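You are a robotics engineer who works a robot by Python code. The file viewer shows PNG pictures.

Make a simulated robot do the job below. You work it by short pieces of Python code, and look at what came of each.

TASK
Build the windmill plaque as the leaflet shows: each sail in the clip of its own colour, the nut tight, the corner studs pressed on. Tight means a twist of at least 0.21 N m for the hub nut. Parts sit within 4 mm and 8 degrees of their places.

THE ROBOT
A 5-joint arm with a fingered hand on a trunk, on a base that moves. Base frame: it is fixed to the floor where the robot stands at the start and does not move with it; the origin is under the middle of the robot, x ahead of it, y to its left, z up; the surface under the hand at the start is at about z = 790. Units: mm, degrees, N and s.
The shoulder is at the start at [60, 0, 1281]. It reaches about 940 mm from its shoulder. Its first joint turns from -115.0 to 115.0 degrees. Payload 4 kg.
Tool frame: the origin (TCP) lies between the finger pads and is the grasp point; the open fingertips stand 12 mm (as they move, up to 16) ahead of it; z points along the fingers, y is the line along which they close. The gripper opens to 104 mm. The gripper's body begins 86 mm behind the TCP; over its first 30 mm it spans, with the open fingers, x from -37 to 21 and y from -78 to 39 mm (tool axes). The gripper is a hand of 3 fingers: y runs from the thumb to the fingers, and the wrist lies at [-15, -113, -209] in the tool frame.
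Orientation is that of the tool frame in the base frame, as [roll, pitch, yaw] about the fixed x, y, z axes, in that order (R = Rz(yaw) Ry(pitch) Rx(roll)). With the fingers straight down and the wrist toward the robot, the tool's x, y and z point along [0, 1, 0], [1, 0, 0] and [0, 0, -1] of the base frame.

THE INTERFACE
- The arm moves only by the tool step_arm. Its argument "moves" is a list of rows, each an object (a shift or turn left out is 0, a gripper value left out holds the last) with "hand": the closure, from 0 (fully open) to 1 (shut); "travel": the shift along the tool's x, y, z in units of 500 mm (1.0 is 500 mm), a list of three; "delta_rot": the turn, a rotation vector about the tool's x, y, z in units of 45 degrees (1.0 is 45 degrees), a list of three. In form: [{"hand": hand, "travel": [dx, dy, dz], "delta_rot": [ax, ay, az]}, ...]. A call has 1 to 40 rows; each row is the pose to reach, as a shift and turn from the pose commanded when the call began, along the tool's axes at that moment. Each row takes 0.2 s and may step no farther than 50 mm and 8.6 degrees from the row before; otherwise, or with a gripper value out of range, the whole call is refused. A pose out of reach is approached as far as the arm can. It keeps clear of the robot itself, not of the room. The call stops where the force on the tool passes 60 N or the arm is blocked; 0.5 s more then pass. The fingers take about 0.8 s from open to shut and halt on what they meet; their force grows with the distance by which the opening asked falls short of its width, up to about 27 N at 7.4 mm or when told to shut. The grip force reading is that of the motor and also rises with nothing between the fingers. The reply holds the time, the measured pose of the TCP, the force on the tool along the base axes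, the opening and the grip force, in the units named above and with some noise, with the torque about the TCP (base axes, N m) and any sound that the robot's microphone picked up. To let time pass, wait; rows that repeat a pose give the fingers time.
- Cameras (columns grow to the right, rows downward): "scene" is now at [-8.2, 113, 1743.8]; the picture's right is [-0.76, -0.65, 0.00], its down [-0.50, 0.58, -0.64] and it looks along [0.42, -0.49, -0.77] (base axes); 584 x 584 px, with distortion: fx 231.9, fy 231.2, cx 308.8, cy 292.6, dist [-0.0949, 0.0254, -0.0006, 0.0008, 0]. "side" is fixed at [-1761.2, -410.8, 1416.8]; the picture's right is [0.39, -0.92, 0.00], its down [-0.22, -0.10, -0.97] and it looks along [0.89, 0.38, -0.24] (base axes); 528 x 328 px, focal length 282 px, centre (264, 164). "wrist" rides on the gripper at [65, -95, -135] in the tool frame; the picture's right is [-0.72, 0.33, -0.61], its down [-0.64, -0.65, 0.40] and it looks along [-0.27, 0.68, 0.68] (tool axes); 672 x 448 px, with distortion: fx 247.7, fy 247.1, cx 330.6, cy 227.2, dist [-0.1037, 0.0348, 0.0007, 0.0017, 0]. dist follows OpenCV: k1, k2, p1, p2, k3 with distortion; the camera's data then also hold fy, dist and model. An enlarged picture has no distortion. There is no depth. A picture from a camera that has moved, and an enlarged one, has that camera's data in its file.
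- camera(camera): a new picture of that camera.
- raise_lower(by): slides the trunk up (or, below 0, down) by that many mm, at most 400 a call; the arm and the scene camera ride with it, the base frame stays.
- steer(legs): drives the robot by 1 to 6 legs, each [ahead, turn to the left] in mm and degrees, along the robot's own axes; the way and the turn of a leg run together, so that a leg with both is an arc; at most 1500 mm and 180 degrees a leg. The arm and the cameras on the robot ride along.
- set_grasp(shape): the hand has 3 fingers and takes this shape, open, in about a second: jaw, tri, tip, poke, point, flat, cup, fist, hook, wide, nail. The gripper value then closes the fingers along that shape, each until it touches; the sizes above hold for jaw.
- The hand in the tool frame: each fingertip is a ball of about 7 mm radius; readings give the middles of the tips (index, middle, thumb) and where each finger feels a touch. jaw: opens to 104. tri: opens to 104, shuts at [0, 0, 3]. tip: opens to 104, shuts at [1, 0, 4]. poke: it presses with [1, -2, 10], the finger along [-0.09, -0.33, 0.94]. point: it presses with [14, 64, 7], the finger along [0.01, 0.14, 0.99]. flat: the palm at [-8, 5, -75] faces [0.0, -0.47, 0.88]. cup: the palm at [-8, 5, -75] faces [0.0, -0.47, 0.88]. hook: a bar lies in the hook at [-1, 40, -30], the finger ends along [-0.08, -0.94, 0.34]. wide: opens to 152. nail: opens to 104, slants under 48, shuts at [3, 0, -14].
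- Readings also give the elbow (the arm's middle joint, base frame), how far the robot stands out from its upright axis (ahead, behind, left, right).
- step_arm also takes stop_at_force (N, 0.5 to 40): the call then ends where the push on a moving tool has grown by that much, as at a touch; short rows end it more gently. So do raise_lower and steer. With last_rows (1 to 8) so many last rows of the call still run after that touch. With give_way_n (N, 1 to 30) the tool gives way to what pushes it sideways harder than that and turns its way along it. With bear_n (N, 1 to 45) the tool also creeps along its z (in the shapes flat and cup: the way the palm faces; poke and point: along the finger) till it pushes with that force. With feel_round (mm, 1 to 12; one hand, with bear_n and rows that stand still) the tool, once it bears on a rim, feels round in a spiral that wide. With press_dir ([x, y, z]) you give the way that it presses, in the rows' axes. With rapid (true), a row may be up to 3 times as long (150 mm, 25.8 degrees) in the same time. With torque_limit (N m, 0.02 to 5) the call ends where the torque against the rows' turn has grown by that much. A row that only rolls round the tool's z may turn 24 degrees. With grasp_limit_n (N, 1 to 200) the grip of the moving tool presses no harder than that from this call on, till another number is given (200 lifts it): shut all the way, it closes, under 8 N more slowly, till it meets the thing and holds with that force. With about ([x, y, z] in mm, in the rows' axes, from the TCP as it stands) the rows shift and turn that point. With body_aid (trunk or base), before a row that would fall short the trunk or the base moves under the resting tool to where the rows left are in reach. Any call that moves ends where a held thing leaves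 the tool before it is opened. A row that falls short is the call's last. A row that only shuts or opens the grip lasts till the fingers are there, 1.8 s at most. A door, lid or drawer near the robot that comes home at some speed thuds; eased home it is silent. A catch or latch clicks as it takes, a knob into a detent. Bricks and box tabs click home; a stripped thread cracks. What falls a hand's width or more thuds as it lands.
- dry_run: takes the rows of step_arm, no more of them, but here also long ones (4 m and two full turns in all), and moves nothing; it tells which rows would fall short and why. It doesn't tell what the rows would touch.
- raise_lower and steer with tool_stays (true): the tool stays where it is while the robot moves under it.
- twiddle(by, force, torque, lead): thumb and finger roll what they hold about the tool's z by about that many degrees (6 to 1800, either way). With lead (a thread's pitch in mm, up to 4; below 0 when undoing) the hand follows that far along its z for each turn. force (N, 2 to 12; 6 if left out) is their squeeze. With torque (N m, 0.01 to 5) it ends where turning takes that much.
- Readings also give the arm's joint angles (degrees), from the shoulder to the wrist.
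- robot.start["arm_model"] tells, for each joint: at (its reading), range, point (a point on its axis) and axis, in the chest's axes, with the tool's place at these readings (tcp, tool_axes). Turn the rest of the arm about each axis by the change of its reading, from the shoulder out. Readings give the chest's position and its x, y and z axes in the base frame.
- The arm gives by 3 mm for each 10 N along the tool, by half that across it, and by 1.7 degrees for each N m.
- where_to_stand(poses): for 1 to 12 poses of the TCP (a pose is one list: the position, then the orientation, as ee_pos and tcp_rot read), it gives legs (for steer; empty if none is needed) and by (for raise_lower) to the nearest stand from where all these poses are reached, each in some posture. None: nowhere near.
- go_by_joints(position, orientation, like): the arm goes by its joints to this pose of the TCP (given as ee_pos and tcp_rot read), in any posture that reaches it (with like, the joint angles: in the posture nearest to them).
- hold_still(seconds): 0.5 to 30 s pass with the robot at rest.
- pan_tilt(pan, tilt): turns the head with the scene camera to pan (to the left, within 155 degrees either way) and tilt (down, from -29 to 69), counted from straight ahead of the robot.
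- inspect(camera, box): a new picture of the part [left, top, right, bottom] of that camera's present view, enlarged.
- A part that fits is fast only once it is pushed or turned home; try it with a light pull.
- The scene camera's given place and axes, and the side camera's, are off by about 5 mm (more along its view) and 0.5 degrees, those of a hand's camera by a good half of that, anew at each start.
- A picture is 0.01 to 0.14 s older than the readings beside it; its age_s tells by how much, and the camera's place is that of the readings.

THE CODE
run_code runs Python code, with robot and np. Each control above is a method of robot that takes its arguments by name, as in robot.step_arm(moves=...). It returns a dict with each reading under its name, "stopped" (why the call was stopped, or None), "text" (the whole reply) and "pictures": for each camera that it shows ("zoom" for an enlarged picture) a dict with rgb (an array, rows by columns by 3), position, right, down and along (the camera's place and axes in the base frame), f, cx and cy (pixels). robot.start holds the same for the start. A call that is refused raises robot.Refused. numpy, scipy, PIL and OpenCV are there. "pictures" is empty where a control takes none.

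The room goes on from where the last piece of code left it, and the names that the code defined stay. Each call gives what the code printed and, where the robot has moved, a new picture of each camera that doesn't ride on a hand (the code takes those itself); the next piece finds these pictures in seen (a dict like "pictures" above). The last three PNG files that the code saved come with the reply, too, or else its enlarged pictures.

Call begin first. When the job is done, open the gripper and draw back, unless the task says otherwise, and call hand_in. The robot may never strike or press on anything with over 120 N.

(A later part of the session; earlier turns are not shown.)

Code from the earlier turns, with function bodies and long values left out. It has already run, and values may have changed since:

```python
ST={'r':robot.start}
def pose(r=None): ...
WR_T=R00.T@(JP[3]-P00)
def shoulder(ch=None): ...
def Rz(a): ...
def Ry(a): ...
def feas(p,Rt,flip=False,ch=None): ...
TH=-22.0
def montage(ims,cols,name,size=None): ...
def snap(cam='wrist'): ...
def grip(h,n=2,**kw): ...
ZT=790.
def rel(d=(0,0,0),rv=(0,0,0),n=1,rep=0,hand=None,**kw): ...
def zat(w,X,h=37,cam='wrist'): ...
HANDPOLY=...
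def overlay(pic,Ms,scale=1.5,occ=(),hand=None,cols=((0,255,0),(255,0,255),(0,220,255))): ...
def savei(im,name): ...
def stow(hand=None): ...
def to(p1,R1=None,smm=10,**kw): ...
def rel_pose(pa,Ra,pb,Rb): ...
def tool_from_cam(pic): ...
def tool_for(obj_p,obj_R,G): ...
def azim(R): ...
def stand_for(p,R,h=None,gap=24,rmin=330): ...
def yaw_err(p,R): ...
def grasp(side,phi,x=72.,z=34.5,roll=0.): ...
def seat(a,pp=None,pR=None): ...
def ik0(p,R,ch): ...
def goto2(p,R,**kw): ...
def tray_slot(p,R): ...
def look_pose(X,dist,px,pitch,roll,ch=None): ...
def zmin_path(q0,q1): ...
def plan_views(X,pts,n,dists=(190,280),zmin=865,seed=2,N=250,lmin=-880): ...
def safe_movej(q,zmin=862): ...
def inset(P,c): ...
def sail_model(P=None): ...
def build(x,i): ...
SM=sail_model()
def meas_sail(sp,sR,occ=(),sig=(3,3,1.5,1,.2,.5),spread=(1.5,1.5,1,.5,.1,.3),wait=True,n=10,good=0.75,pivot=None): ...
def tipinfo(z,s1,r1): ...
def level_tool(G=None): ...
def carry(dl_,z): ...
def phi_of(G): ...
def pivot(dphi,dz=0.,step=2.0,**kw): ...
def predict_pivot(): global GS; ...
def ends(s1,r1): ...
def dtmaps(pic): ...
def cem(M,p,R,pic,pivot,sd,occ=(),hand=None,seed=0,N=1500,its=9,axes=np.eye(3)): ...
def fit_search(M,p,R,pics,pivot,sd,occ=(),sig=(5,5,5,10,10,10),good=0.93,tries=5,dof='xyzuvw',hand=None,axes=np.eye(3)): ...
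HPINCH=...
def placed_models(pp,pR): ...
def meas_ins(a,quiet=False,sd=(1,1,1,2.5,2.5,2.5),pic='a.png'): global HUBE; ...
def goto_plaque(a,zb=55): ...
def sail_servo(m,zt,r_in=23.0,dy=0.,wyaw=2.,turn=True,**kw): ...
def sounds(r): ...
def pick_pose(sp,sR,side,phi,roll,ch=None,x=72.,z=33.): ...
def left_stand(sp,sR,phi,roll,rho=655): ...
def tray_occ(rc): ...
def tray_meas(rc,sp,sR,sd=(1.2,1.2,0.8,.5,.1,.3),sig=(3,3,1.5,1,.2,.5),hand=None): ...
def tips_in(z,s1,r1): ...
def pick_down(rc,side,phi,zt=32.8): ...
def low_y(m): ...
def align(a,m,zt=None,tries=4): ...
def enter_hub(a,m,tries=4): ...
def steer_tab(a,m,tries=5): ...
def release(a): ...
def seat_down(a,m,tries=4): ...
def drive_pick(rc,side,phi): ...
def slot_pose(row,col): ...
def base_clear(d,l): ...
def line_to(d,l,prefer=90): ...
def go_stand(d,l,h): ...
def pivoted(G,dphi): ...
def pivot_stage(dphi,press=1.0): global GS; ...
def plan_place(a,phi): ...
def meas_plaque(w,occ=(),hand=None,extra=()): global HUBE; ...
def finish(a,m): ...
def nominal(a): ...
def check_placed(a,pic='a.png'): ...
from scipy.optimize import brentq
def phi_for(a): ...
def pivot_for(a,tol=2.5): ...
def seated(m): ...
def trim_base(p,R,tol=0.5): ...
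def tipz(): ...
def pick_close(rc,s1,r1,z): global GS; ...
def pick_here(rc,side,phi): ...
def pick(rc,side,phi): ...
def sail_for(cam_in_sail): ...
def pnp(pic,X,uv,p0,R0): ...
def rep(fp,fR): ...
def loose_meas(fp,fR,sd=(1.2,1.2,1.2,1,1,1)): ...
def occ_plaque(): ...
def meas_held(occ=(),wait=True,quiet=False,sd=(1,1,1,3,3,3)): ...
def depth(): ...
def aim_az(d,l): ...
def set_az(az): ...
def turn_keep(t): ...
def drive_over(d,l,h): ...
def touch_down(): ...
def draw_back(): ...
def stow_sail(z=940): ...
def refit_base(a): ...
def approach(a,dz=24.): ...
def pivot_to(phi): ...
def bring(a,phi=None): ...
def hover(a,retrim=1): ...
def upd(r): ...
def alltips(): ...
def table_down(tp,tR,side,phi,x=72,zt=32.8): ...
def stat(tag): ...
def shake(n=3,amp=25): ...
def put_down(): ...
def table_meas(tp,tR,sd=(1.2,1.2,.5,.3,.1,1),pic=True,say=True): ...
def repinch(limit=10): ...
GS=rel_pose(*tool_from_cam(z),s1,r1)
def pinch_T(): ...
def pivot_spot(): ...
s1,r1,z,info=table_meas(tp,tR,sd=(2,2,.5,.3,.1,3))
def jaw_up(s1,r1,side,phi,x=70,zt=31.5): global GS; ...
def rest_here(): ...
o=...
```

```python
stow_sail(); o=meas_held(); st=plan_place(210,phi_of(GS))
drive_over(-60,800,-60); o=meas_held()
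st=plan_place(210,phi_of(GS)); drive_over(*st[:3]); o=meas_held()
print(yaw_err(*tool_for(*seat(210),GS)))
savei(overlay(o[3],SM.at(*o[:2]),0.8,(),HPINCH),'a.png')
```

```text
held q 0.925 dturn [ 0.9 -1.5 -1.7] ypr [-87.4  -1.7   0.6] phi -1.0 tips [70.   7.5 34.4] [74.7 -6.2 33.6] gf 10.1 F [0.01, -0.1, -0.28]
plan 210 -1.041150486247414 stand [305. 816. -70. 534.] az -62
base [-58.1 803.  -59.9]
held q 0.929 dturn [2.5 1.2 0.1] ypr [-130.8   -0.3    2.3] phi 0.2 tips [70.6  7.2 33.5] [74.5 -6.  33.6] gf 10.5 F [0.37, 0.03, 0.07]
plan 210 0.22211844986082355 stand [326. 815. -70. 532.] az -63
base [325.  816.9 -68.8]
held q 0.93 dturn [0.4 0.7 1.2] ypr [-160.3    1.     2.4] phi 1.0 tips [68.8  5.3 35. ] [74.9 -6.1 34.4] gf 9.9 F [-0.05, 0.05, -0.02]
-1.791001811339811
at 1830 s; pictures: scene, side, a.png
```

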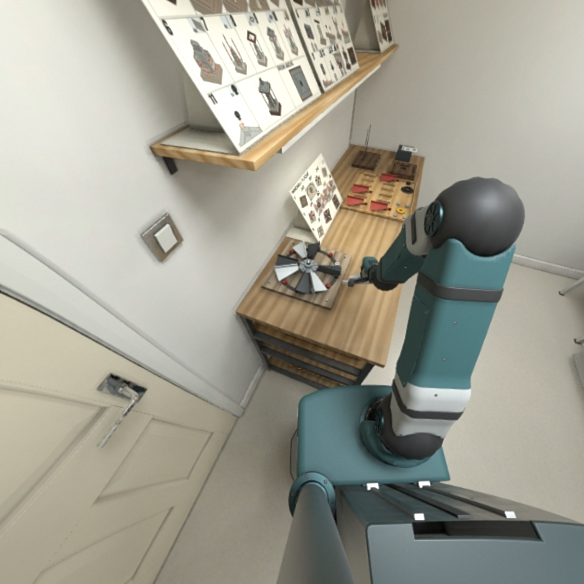

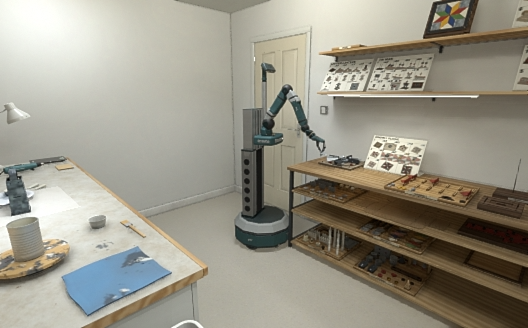

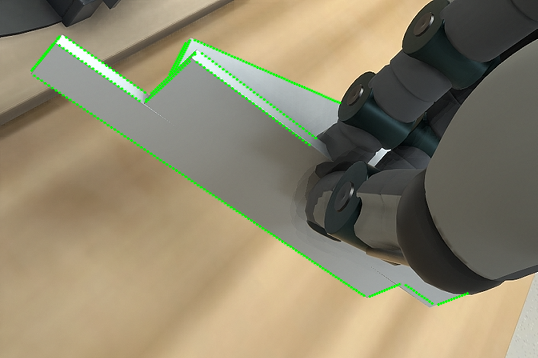

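```python
print(np.array(ST['r']['fingertips']),ST['r']['touch'])
m=hover(210)
print(np.array(ST['r']['fingertips']),ST['r']['touch'])
```

```text
[[  6.8   4.    3.2]
 [-10.6   5.    3.7]
 [ -0.1  -7.    2.4]] [[5.6, 1.4, 2.9], [-12.5, 2.0, 3.6], [0.6, -2.4, 2.9]]
turn left over [ 0.1 -1.   0.8]
stub [26.13  1.2  37.31] rim y 1.06 tab [138.26   0.11  29.77] ypr [-0.5  3.9 -1. ] | q 0.956 pl 690/1090 hub 196/196 hub [-0.09 -0.04] -0.07 | tipz 34.8 33.6 F [-0.12, 0.36, 0.12]
yaw err at hover -3.8
[[  4.5   3.7   3.1]
 [-11.8   4.9   3.9]
 [  0.2  -6.8   3.1]] [[5.4, 1.7, 3.5], [-9.9, 3.2, 5.4], [-0.1, -2.4, 3.7]]
at 1838 s; pictures: scene, side, a.png
```

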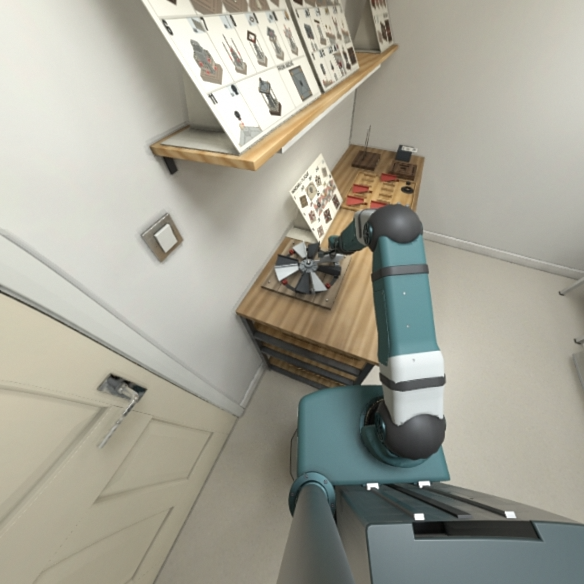

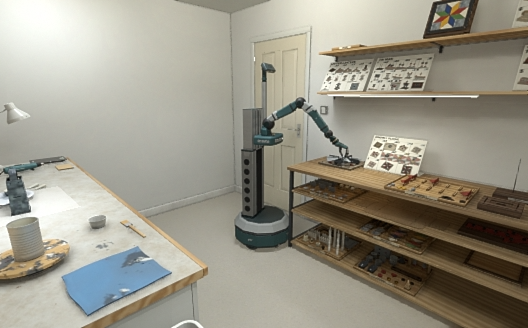

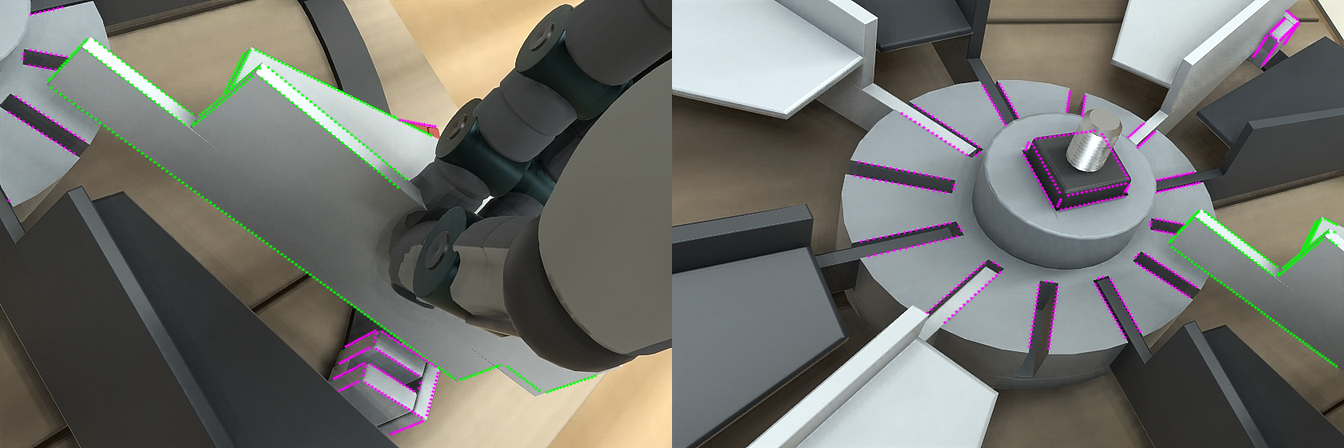

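```python
m=align(210,m)
print(np.array(ST['r']['fingertips']),ST['r']['touch'])
```

```text
stub [23.19 -1.02 29.56] rim y -0.66 tab [135.32   1.15  21.82] ypr [ 1.1  3.9 -0.1] | q 0.934 pl 798/1196 hub 238/239 hub [-0.15 -0.02] -0.05 | tipz 34.8 34.7 F [-0.05, 0.24, -0.02]
stub [23.21 -0.02 27.46] rim y 0.34 tab [135.35   2.22  19.61] ypr [ 1.2  4.  -0.1] | q 0.912 pl 817/1195 hub 233/234 hub [-0.18 -0.01] -0.02 | tipz 34.7 34.6 F [-0.05, -0.19, -0.39]
[[  4.5   3.7   3.1]
 [-11.8   4.9   3.9]
 [ -0.4  -6.8   2. ]] [[5.0, 2.1, 2.4], [-9.6, 2.7, 7.8], [0.5, -0.9, 3.1]]
at 1840 s; pictures: scene, side, a.png
```

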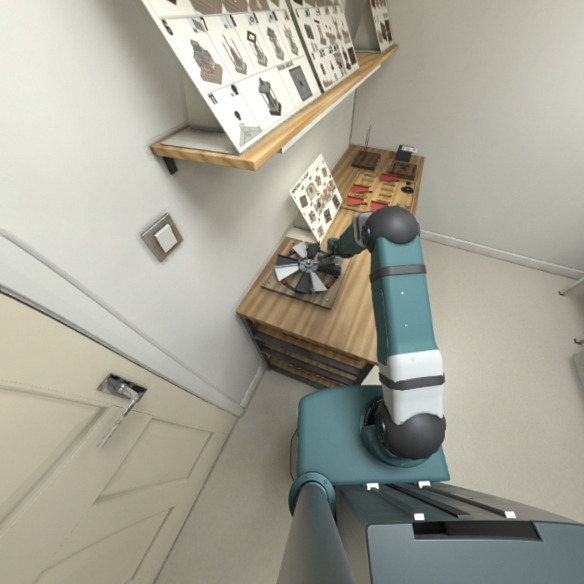

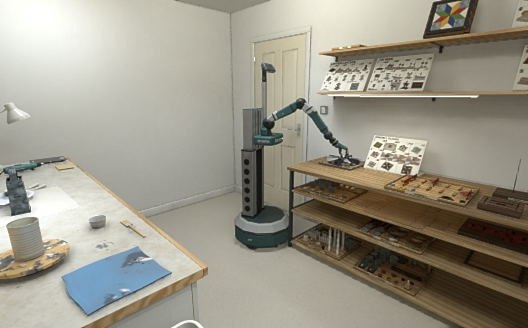

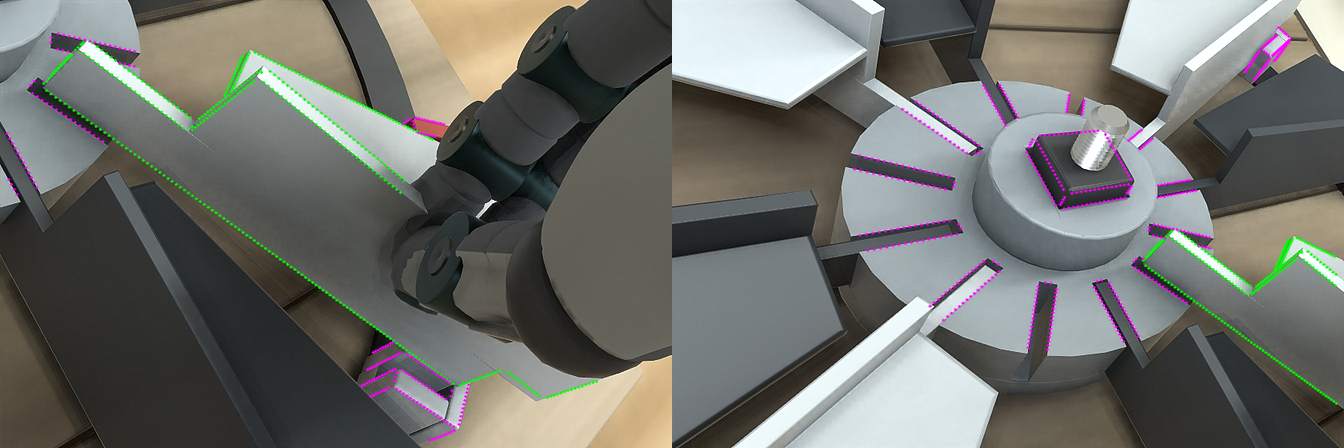

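```python
def yaw_true(a,m,zst):
    pp,pR=m['pl']; Fp=pR@Rz(a); cur=m['s']
    def tgt(th): return pp+Fp@[23.0,0,zst],Fp@Ry(th)
    th=brentq(lambda t:yaw_err(*tool_for(*tgt(t),GS)),-12,12); print('pitch needed',round(th,1))
    p,R=pose(); G=rel_pose(p,R,*cur)
    p1,R1=tool_for(*tgt(th),G); to(p1,feas(p1,R1),smm=2); return meas_ins(a)
m=yaw_true(210,m,29)
```

```text
pitch needed 5.0
stub [21.99 -0.48 28.62] rim y -0.42 tab [134.04  -0.31  18.97] ypr [0.2 4.9 0.1] | q 0.915 pl 678/1049 hub 194/195 hub [-0.23  0.03] -0.02 | tipz 34.7 34.6 F [0.09, -0.04, -0.09]
at 1842 s; pictures: scene, side, a.png
```

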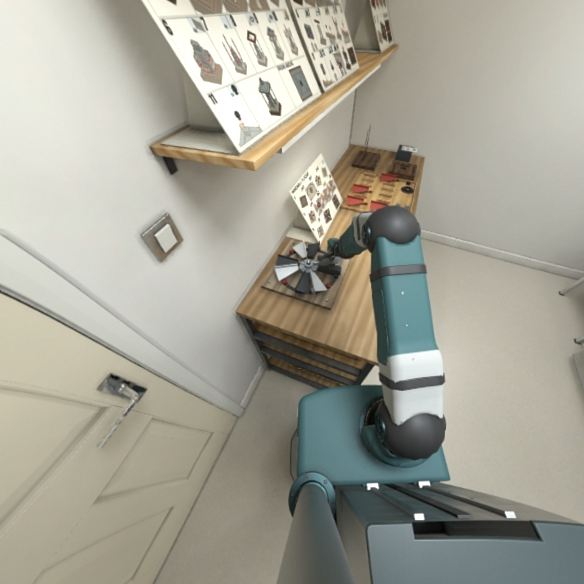

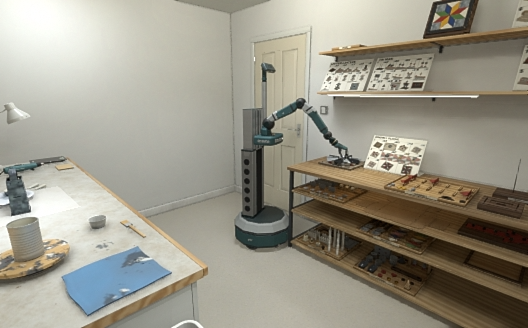

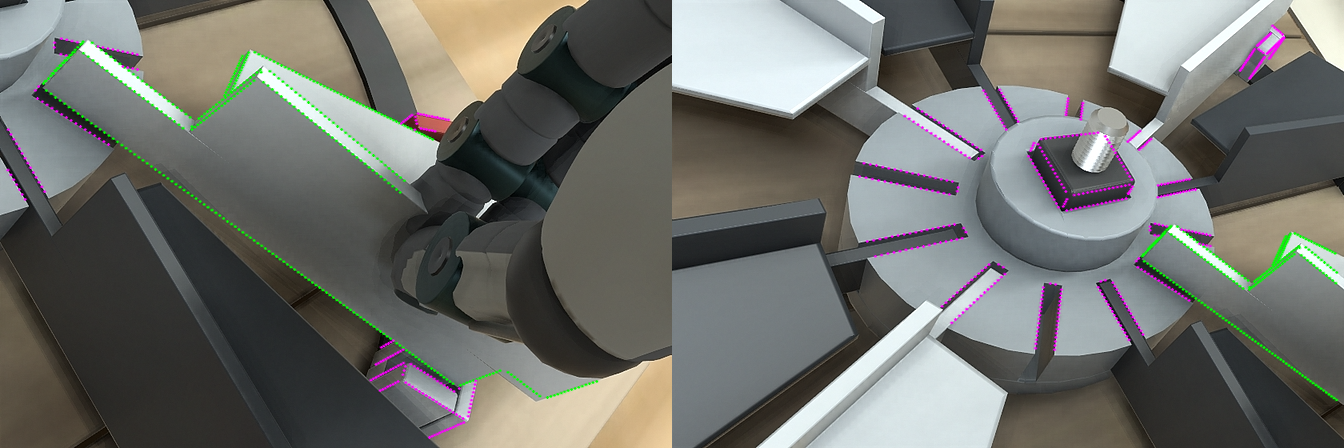

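```python
Fp=m['pl'][1]@Rz(210); rel(Fp@[0.7,0.3,0]); m=meas_ins(210)
m,ok=enter_hub(210,m); print(ok)
if ok: m,ok=seat_down(210,m); print(ok)
```

```text
stub [22.76  0.35 26.46] rim y 0.18 tab [135.02  -0.98  19.72] ypr [-0.6  3.4 -0.4] | q 0.935 pl 668/1052 hub 196/197 hub [-0.26  0.06] -0.02 | tipz 34.3 34.7 F [0.16, -0.44, -0.12]
stub [22.84 -0.64 22.91] rim y -0.66 tab [135.1   -0.93  15.91] ypr [-0.   3.6 -0.5] | q 0.915 pl 721/1099 hub 190/190 hub [-0.27  0.08] 0.0 | tipz 34.2 34.6 F [-0.45, 0.3, -0.2]
True
stub [21.58 -1.27 11.79] rim y -1.22 tab [134.    -1.07   8.46] ypr [ 0.2  1.7 -0.9] | q 0.918 pl 769/1141 hub 227/227 hub [-0.27  0.09] 0.02 | tipz 35.2 34.4 F [0.59, -0.26, 1.63]
stub [21.95 -1.1  10.09] rim y -1.07 tab [134.43  -1.14   8.54] ypr [ 0.1  0.8 -1.8] | q 0.909 pl 686/1055 hub 200/202 hub [-0.3  0.1] 0.01 | tipz 35.4 34.3 F [0.89, -0.06, 3.04]
True
at 1851 s; pictures: scene, side, a.png
```

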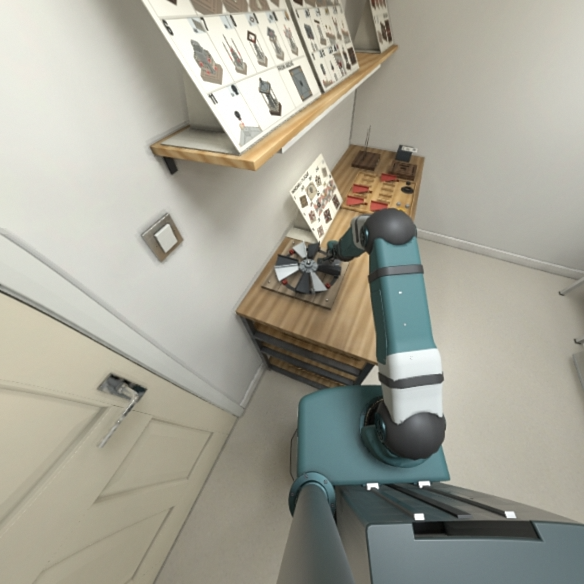

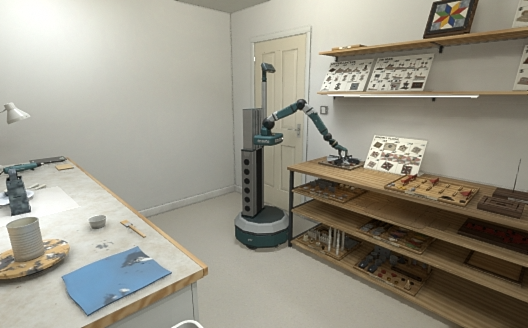

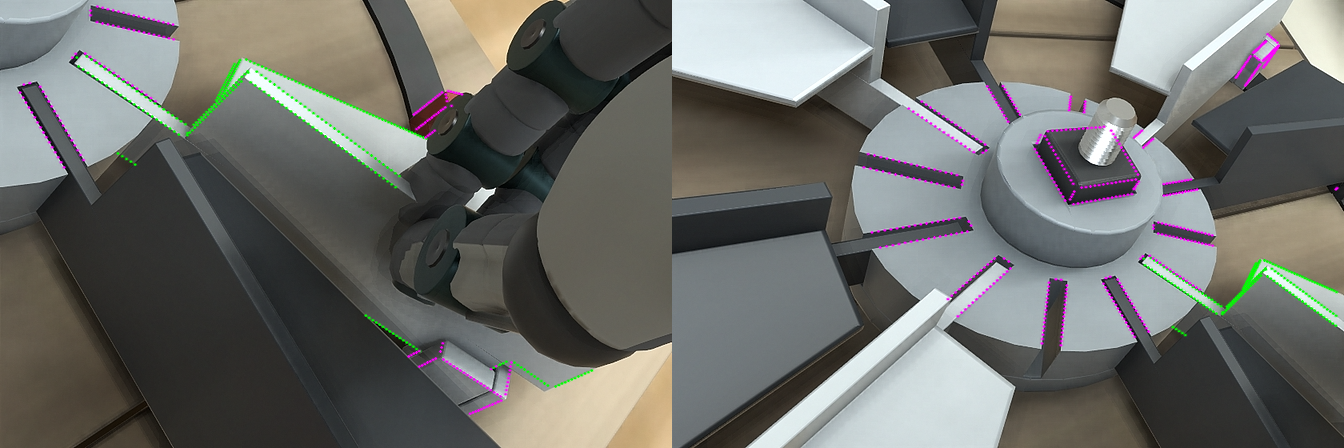

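```python
F=np.array(ST['r']['mean force']); rel(F*0.25); release(210)
def closeups(a,name='b.png'):
    w=snap(); pp,pR,hp,hR,ip,ih,zh,pics=meas_plaque(w,SM.at(*seat(a)).solids,hand=HANDPOLY); F=pR@Rz(a)
    z1=zat(w,pp+F@[33,0,24],h=24); z2=zat(w,pp+F@[130,0,14],h=30); montage([z1['rgb'],z2['rgb']],2,name)
closeups(210)
```

```text
placed 210 stub [22.38 -1.49 10.31] tab [134.64  -0.76   8.29] ypr [ 0.4  1.  -3. ] q 0.911 plaque [747.44 213.55 810.61] -0.78
at 1854 s; pictures: scene, side, a.png, b.png
```

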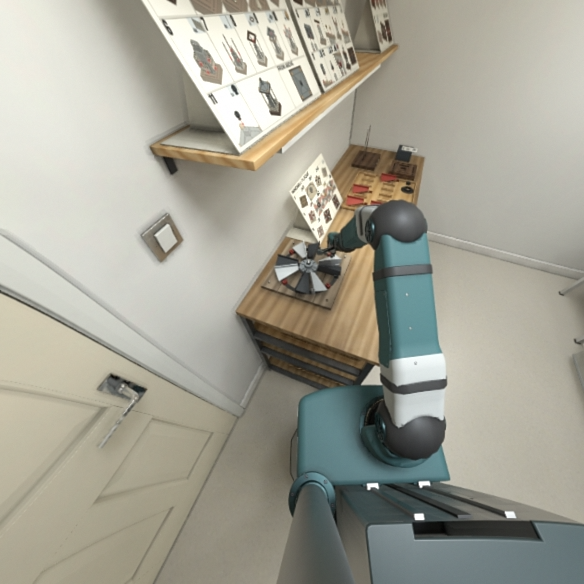

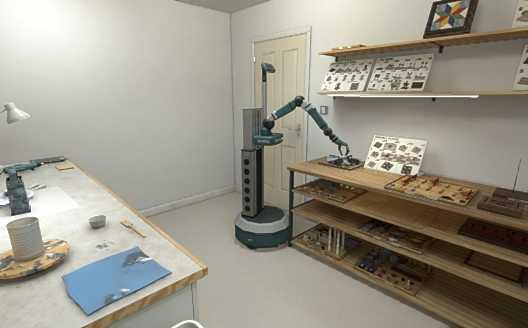

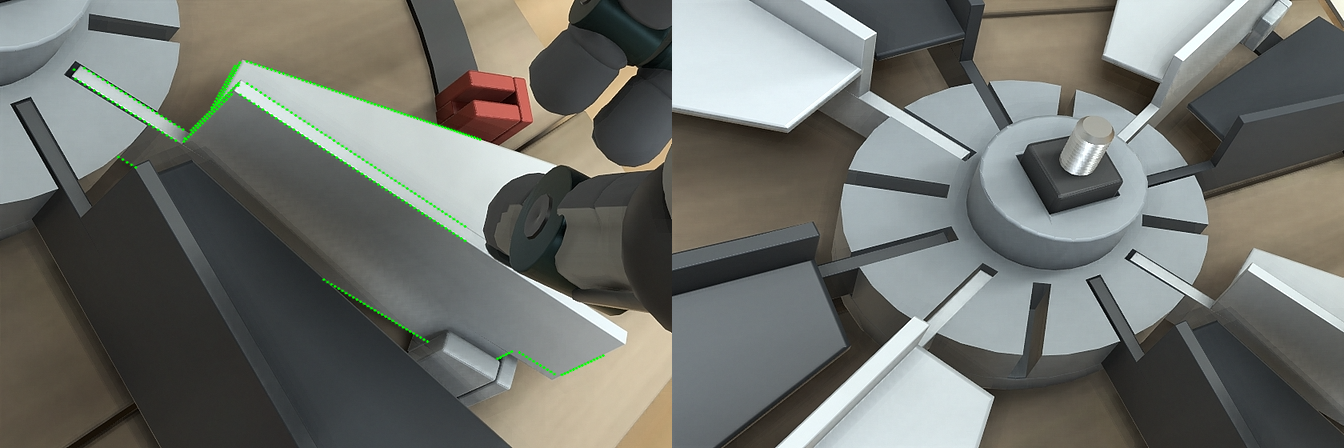

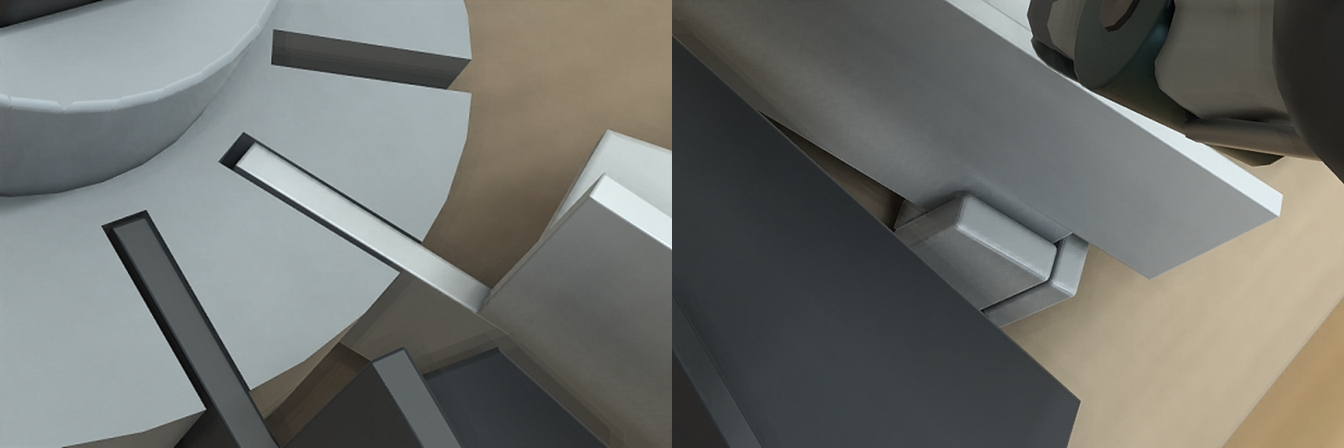

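```python
WHITE=False; SPOT=None
draw_back(); stow(); upd(robot.set_grasp(shape='tip'))
for phi in (44,42,40,35,30):
    pt,Rt=tool_for(*seat(240),grasp('R',phi)); st=stand_for(pt,Rt); print('R240',phi,None if st is None else np.round(st),'az',round(azim(Rt)-TH))
for rc in (('B',3),('F',6),('F',1),('B',1)):
    for phi in (32,35,38,41): print(rc,phi,left_stand(*slot_pose(*rc),phi,5))
savei(np.zeros((8,8,3),np.uint8),'a.png')
```

```text
R240 44 [519. 815. -73. 470.] az -73
R240 42 [504. 817. -72. 480.] az -72
R240 40 [488. 816. -71. 488.] az -71
R240 35 [444. 817. -70. 514.] az -68
R240 30 [392. 816. -70. 544.] az -64
('B', 3) 32 (np.float64(-17.5), np.float64(10.667696018997958), np.float64(649.6042671799886))
('B', 3) 35 (np.float64(-7.5), np.float64(7.964719254772717), np.float64(649.0698291342522))
('B', 3) 38 (np.float64(2.5), np.float64(5.485932766257974), np.float64(648.7086557798339))
('B', 3) 41 (np.float64(12.5), np.float64(3.2155816419819985), np.float64(648.5820155596915))
('F', 6) 32 (np.float64(-182.25), np.float64(0.10282551786178828), np.float64(583.5630030913937))
('F', 6) 35 (np.float64(-222.25), np.float64(-0.20867356922883573), np.float64(545.7080593797142))
('F', 6) 38 (np.float64(-262.25), np.float64(-0.13659613826740724), np.float64(508.9150890814049))
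('F', 6) 41 (np.float64(-292.25), np.float64(-0.2572571245384552), np.float64(480.4419006248169))
('F', 1) 32 (np.float64(188.0), np.float64(-0.08161637675556221), np.float64(594.0348809238636))
('F', 1) 35 (np.float64(138.0), np.float64(0.06052836866425082), np.float64(548.5018466669038))
('F', 1) 38 (np.float64(98.0), np.float64(0.1364608182847178), np.float64(511.83038863411696))
('F', 1) 41 (np.float64(68.0), np.float64(0.017886228994143494), np.float64(483.452284369652))
('B', 1) 32 (np.float64(126.60000000000008), np.float64(10.750429323393774), np.float64(650.8934302795865))
('B', 1) 35 (np.float64(136.60000000000008), np.float64(8.04763244855792), np.float64(650.3486705444467))
('B', 1) 38 (np.float64(146.60000000000008), np.float64(5.56897760041727), np.float64(649.9772213746949))
('B', 1) 41 (np.float64(156.60000000000008), np.float64(3.2987146833554277), np.float64(649.8403568003639))
at 1859 s; pictures: scene, side, a.png
```

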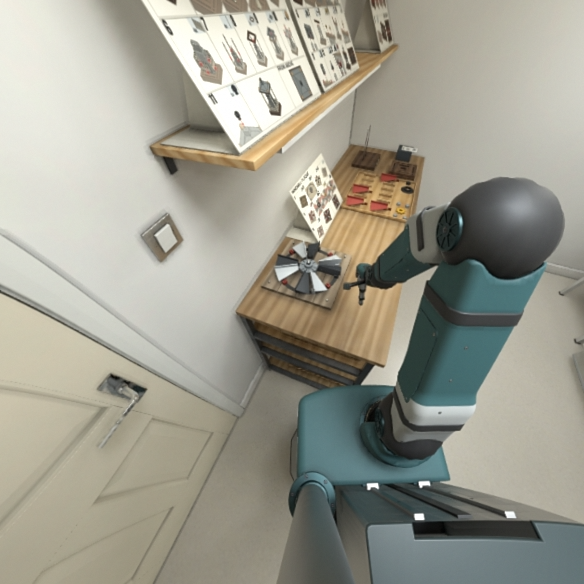

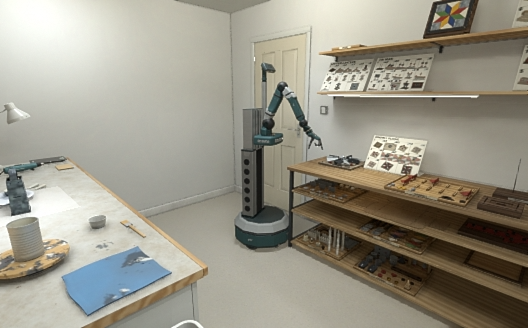

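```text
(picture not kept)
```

```python
o=pick(('B',3),'L',38); rel((0,0,50),n=4); o=meas_held(); print(depth())
```

```text
base [ 3.   4.9 -6.7] [2.7, 2.9, -28.6] [4.6, 3.4, 1142.8] t 1885.8
skew 5.8
hover q 0.857 off [ 0.27  2.42 -0.76] (array([ 73.4, -18.8,  52.3]), array([68.5, 11.4, 55. ]))
down q 0.955 (array([ 74.1, -14.5,  36.4]), array([69.2, 15.6, 39.1])) [0.14, 0.17, 0.1] False
down q 0.941 (array([ 74. , -14.5,  31.4]), array([69.1, 15.7, 34. ])) [-0.03, -0.08, -0.07] False
held q 0.905 dturn [-0.5  0.   0. ] ypr [-0.5  0.5 -2.3] phi 38.6 tips [73.3 -7.  32.9] [71.3  7.4 35.6] gf 9.7 F [0.97, -0.24, 1.86]
held q 0.936 dturn [-0.5 -4.  -0.3] ypr [-0.6 -3.4 -2.9] phi 34.6 tips [74.2 -7.3 34.3] [71.7  6.7 35. ] gf 4.4 F [0.46, 0.14, -0.09]
held q 0.932 dturn [ 0.1  1.9 13.9] ypr [13.3 -0.8 -3.3] phi 37.3 tips [73.4 -6.7 33.8] [72.5  7.7 35. ] gf 4.7 F [-0.2, 0.23, 0.07]
held q 0.935 dturn [ 0.2 -0.1 -0.1] ypr [13.1 -0.8 -3. ] phi 37.2 tips [73.4 -6.7 33.9] [73.3  8.2 35.2] gf 4.2 F [0.59, -0.28, -0.19]
35.24840066385622
at 1903 s; pictures: scene, side, a.png
```

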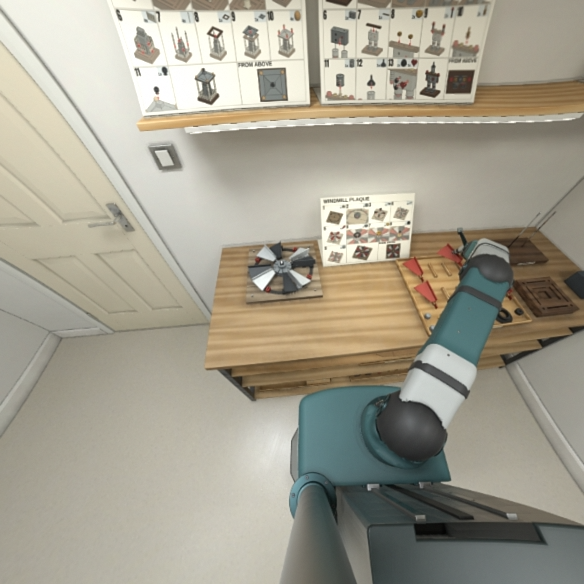

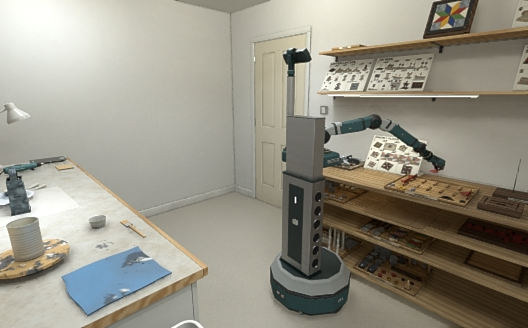

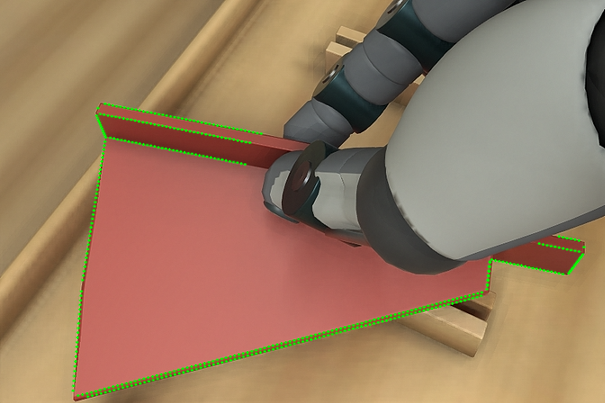

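```python
m=bring(60)
```

```text
held q 0.961 dturn [ 2.4  1.3 -2.8] ypr [53.3  1.2  2.3] phi 38.5 tips [73.2 -6.5 35. ] [72.2  7.8 35.3] gf 4.1 F [0.15, -0.14, -0.59]
plan 60 38.48739520263375 stand [  7. 179.   6. 562.] az 6
base [  7.1 179.1   6. ]
held q 0.944 dturn [-0.1 -0.1 -0.5] ypr [53.2  1.8  2.3] phi 38.4 tips [72.6 -6.  34.9] [72.4  7.5 35.2] gf 4.0 F [-0.19, -0.39, 0.27]
turn left over [-0.1  0.  -0.1]
stub [24.78  0.07 31.29] rim y -0.00 tab [137.03  -0.16  31.17] ypr [-0.2  0.1  0.1] | q 0.941 pl 308/332 hub 145/145 hub [-0.13  0.03] 0.05 | tipz 35.1 35.3 F [0.18, 0.06, -0.01]
yaw err at hover 0.3
at 1953 s; pictures: scene, side, a.png
```

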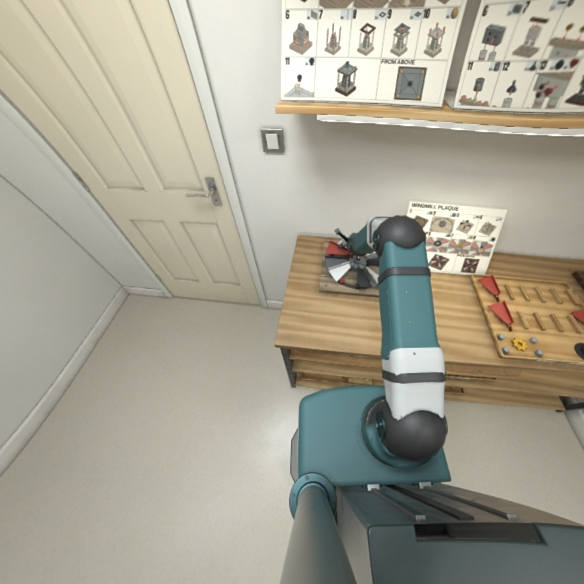

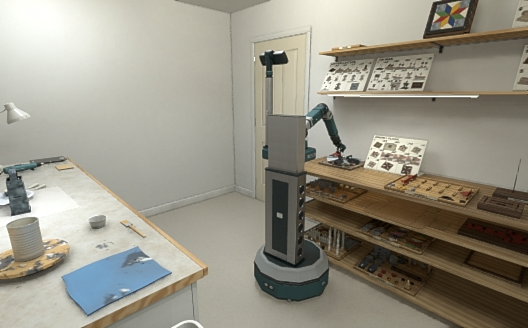

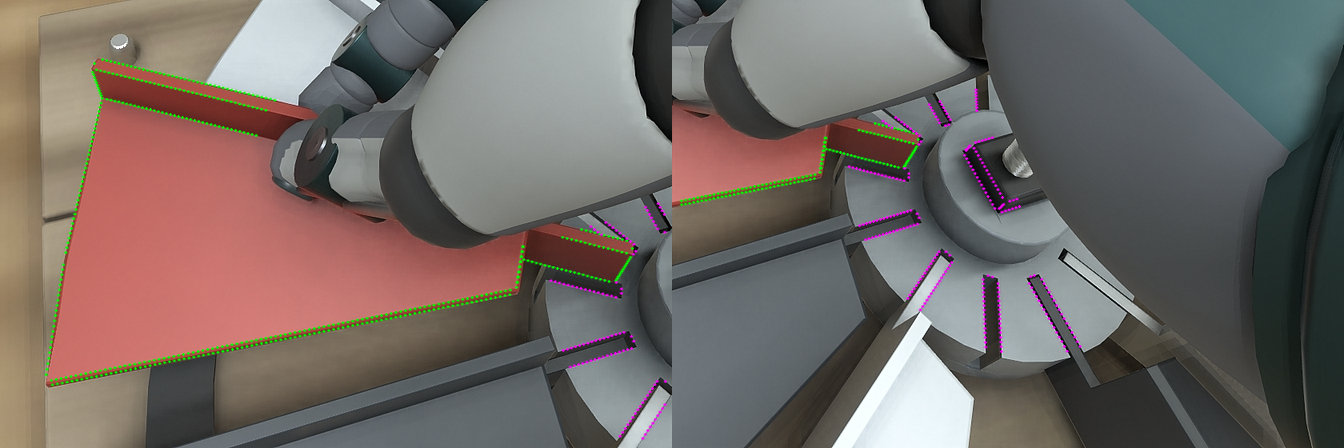

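```python
m=align(60,m); m,ok=finish(60,m); print(ok)
```

```text
stub [22.12 -0.94 28.1 ] rim y -0.96 tab [134.35  -0.83  27.55] ypr [-0.   0.3 -0.2] | q 0.925 pl 297/326 hub 140/141 hub [-0.12  0.01] 0.07 | tipz 35.1 35.3 F [0.08, 0.11, -0.05]
stub [22.93 -0.49 26.64] rim y -0.49 tab [135.15  -0.19  26.14] ypr [ 0.1  0.3 -0.1] | q 0.925 pl 293/318 hub 139/139 hub [-0.12 -0.01] 0.08 | tipz 35.2 35.3 F [0.38, 0.51, 0.01]
stub [22.49  0.38 27.7 ] rim y 0.38 tab [134.68   0.64  27.13] ypr [0.1 0.3 0. ] | q 0.921 pl 292/316 hub 136/137 hub [-0.14 -0.02] 0.07 | tipz 35.2 35.3 F [-0.1, 0.08, 0.13]
stub [23.8   0.05 27.34] rim y 0.09 tab [136.02   0.79  26.95] ypr [ 0.3  0.2 -0.3] | q 0.934 pl 287/327 hub 138/138 hub [-0.1  -0.01] 0.15 | tipz 35.1 35.3 F [-0.01, -0.41, 0.23]
stub [23.53  0.06 20.66] rim y 0.06 tab [135.74   0.52  19.57] ypr [ 0.2  0.6 -0.3] | q 0.942 pl 262/282 hub 129/129 hub [-0.11 -0.01] 0.15 | tipz 35.0 35.2 F [-0.26, -0.37, -0.09]
stub [22.3  -0.04 20.18] rim y 0.02 tab [134.49   0.76  19.61] ypr [ 0.3  0.3 -0.3] | q 0.952 pl 267/290 hub 128/128 hub [-0.12 -0.03] 0.14 | tipz 35.0 35.3 F [0.01, -0.01, 0.03]
stub [22.81 -0.64 20.03] rim y -0.65 tab [135.    -0.3   19.07] ypr [ 0.1  0.5 -0.4] | q 0.948 pl 265/286 hub 129/129 hub [-0.12 -0.03] 0.12 | tipz 35.0 35.3 F [0.21, -0.14, 0.11]
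stub [22.61 -0.98  7.83] rim y -0.84 tab [134.79   0.25   7.38] ypr [0.6 0.2 0.3] | q 0.937 pl 191/192 hub 95/95 hub [-0.11 -0.05] 0.11 | tipz 35.2 36.2 F [0.15, 0.15, 0.69]
placed 60 stub [22.44 -0.85  7.79] tab [134.71  -0.23   6.94] ypr [ 0.3  0.4 -2.7] q 0.996 plaque [747.07 214.   809.82] -0.7
True
at 1970 s; pictures: scene, side, a.png
```

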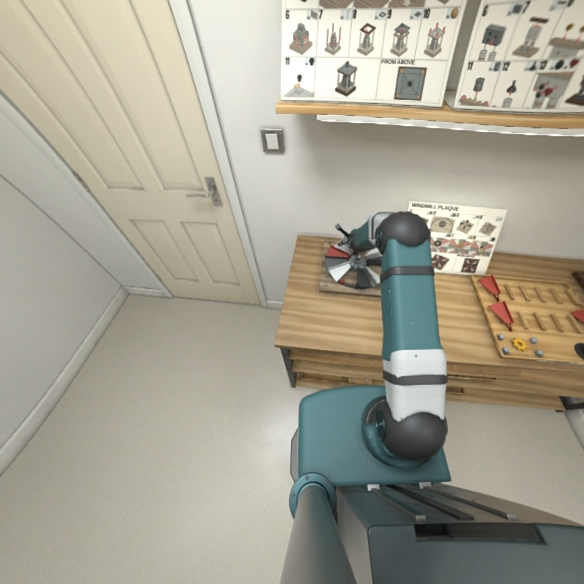

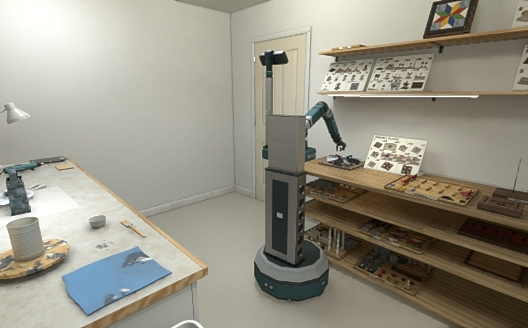

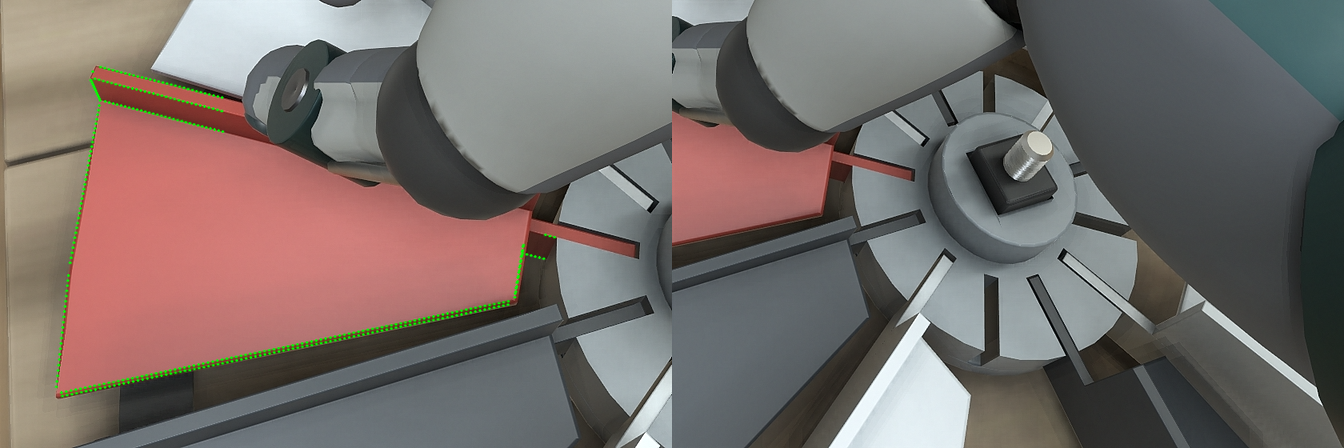

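```python
draw_back(); o=pick(('F',6),'L',32); rel((0,0,50),n=4); o=meas_held(); print(depth())
```

```text
base [   1.9 -185.1   -4.9] [-67.6, -170.2, -27.1] [-67.6, -172.3, 1143.7] t 1988.8
skew 0.7
hover q 0.997 off [ 1.39  2.84 -0.49] (array([ 68.6, -17.8,  52.2]), array([67.4, 12.9, 55.3]))
down q 0.982 (array([ 71.5, -15.7,  35.5]), array([70.1, 15. , 38.6])) [0.22, -0.1, -0.03] False
down q 0.996 (array([ 72.4, -15.7,  30.7]), array([70.9, 15. , 34. ])) [-0.02, 0.07, -0.25] False
held q 0.997 dturn [-0.3 -0.2  0.2] ypr [-0.7  0.6 -2.7] phi 32.7 tips [72.8 -6.5 32.7] [72.8  7.5 34.6] gf 9.5 F [0.35, 0.79, 2.85]
held q 0.977 dturn [-0.3 -2.  -0.2] ypr [-0.8 -1.4 -3. ] phi 30.7 tips [72.9 -6.8 32.8] [72.9  7.2 34.8] gf 5.1 F [-0.15, 0.31, -0.6]
held q 0.984 dturn [-1.3 -0.6  2.3] ypr [ 1.7 -1.9 -4.5] phi 30.3 tips [72.8 -6.6 32.4] [73.3  7.3 34.7] gf 4.4 F [-0.02, 0.27, 0.17]
held q 0.974 dturn [ 0.4  0.4 -1.8] ypr [-0.1 -1.6 -4.1] phi 30.5 tips [72.6 -6.7 32.1] [72.7  7.3 34.3] gf 4.8 F [0.4, -0.34, -0.35]
34.32081660343178
at 2006 s; pictures: scene, side, a.png
```

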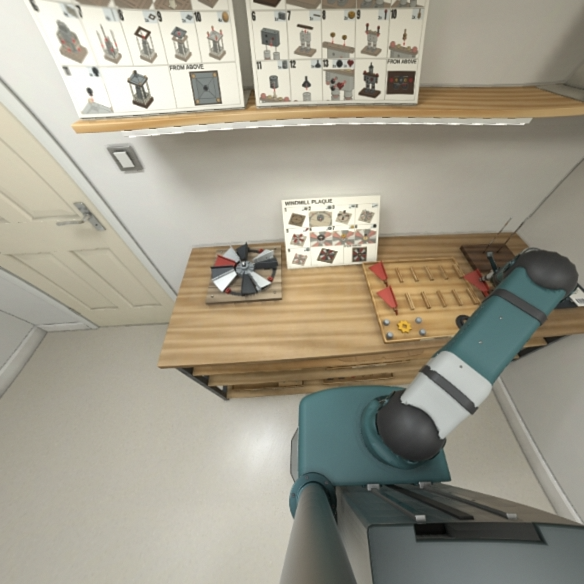

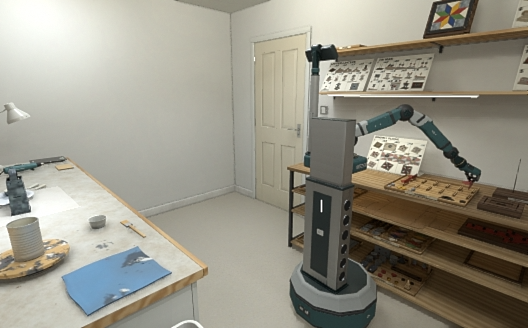

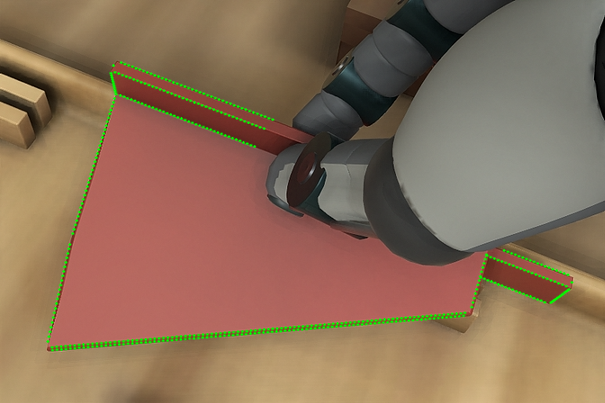

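```python
ph=phi_for(150); pt,Rt=tool_for(*seat(150),pivoted(GS,ph-phi_of(GS))); print(ph,np.linalg.norm((pt+Rt@WR_T-shoulder())[:2]))
stow_sail(z=925); o=meas_held(); print(pivot_spot())
pivot_to(ph-1.5); print(depth(),yaw_err(*tool_for(*seat(150),GS)))
```

```text
-12.147429980915984 656.1168046289308
held q 0.902 dturn [ 0.  -0.8  2.8] ypr [54.3 -1.   0.2] phi 29.9 tips [73.5 -6.  31.7] [73.2  7.3 34.6] gf 4.6 F [0.21, -0.21, 0.02]
(450, 190)
held q 0.903 dturn [ 0.3  0.1 -0.3] ypr [95.7  0.4  0.6] phi 30.0 tips [73.4 -5.9 31.7] [73.   7.4 34.5] gf 4.2 F [-0.08, 0.32, -0.16]
held q 0.931 dturn [ 1.9  3.1 -1.9] ypr [155.9   3.   -0.8] phi -12.6 tips [74.4 -7.  32.2] [74.1  7.1 33.7] gf 4.4 F [0.19, 0.05, -0.63]
33.68572639562326 2.4717686153920795
at 2044 s; pictures: scene, side, a.png
```

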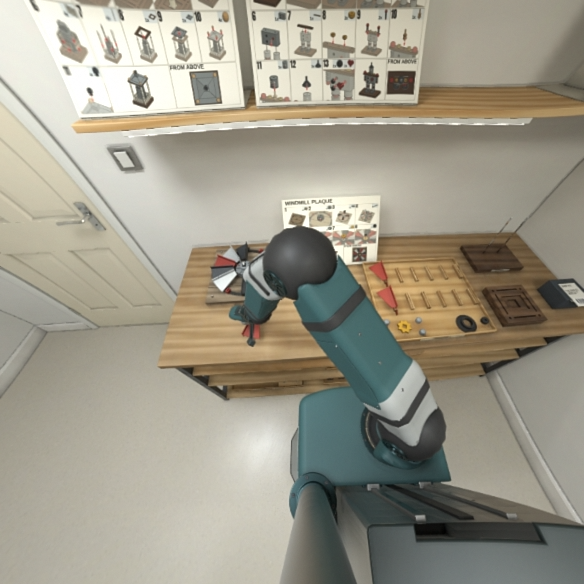

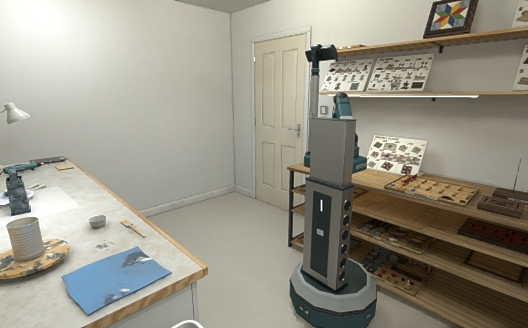

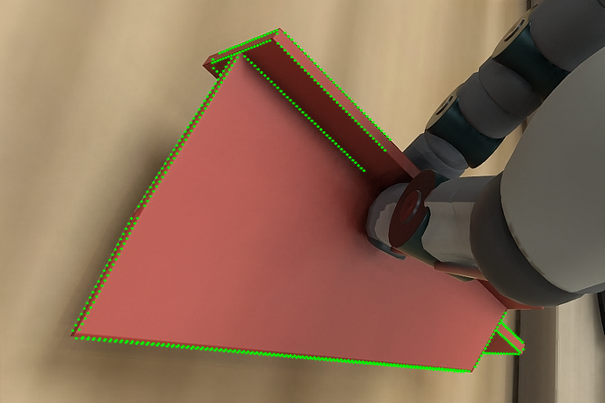

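```python
pt,Rt=tool_for(*seat(150),GS); print(np.linalg.norm((pt+feas(pt,Rt)@WR_T-shoulder())[:2]),phi_for(150))
m=hover(150,retrim=0)
```

```text
643.9169385673525 -14.5206016752086
turn left over [-1.5 -0.4 -1.1]
stub [28.93 -0.58 31.93] rim y -1.08 tab [141.31  -3.14  30.59] ypr [-1.4  0.7  0.8] | q 0.888 pl 659/857 hub 110/110 hub [-0.19 -0.07] 0.23 | tipz 31.7 33.3 F [-0.1, 0.34, -0.3]
yaw err at hover 3.5
at 2053 s; pictures: scene, side, a.png
```

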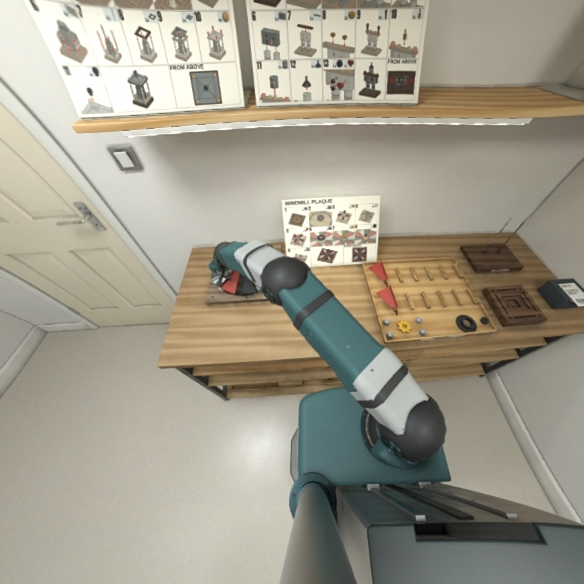

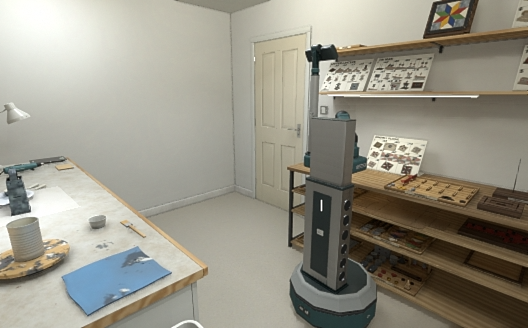

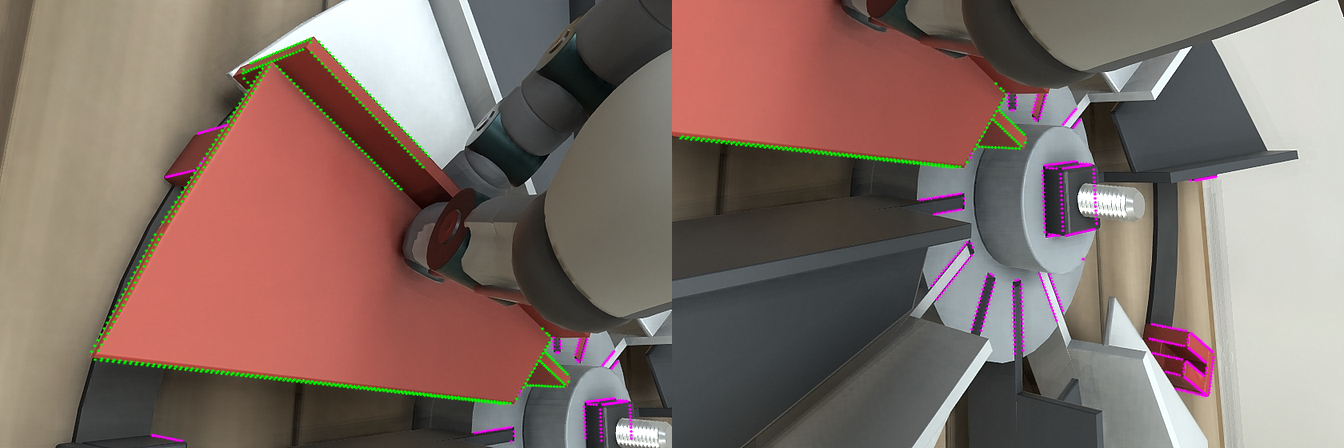

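```python
m=align(150,m)
```

```text
stub [23.   -0.38 27.8 ] rim y -0.62 tab [135.34  -0.87  23.32] ypr [-0.4  2.3  0.2] | q 0.908 pl 624/819 hub 88/88 hub [-0.23 -0.1 ] 0.37 | tipz 31.8 33.4 F [0.09, 0.01, -0.22]
stub [22.56  0.31 27.71] rim y 0.05 tab [134.92  -0.24  23.11] ypr [-0.5  2.3  0.3] | q 0.895 pl 627/813 hub 94/94 hub [-0.27 -0.12] 0.39 | tipz 31.9 33.4 F [-0.04, -0.33, 0.13]
at 2055 s; pictures: scene, side, a.png
```

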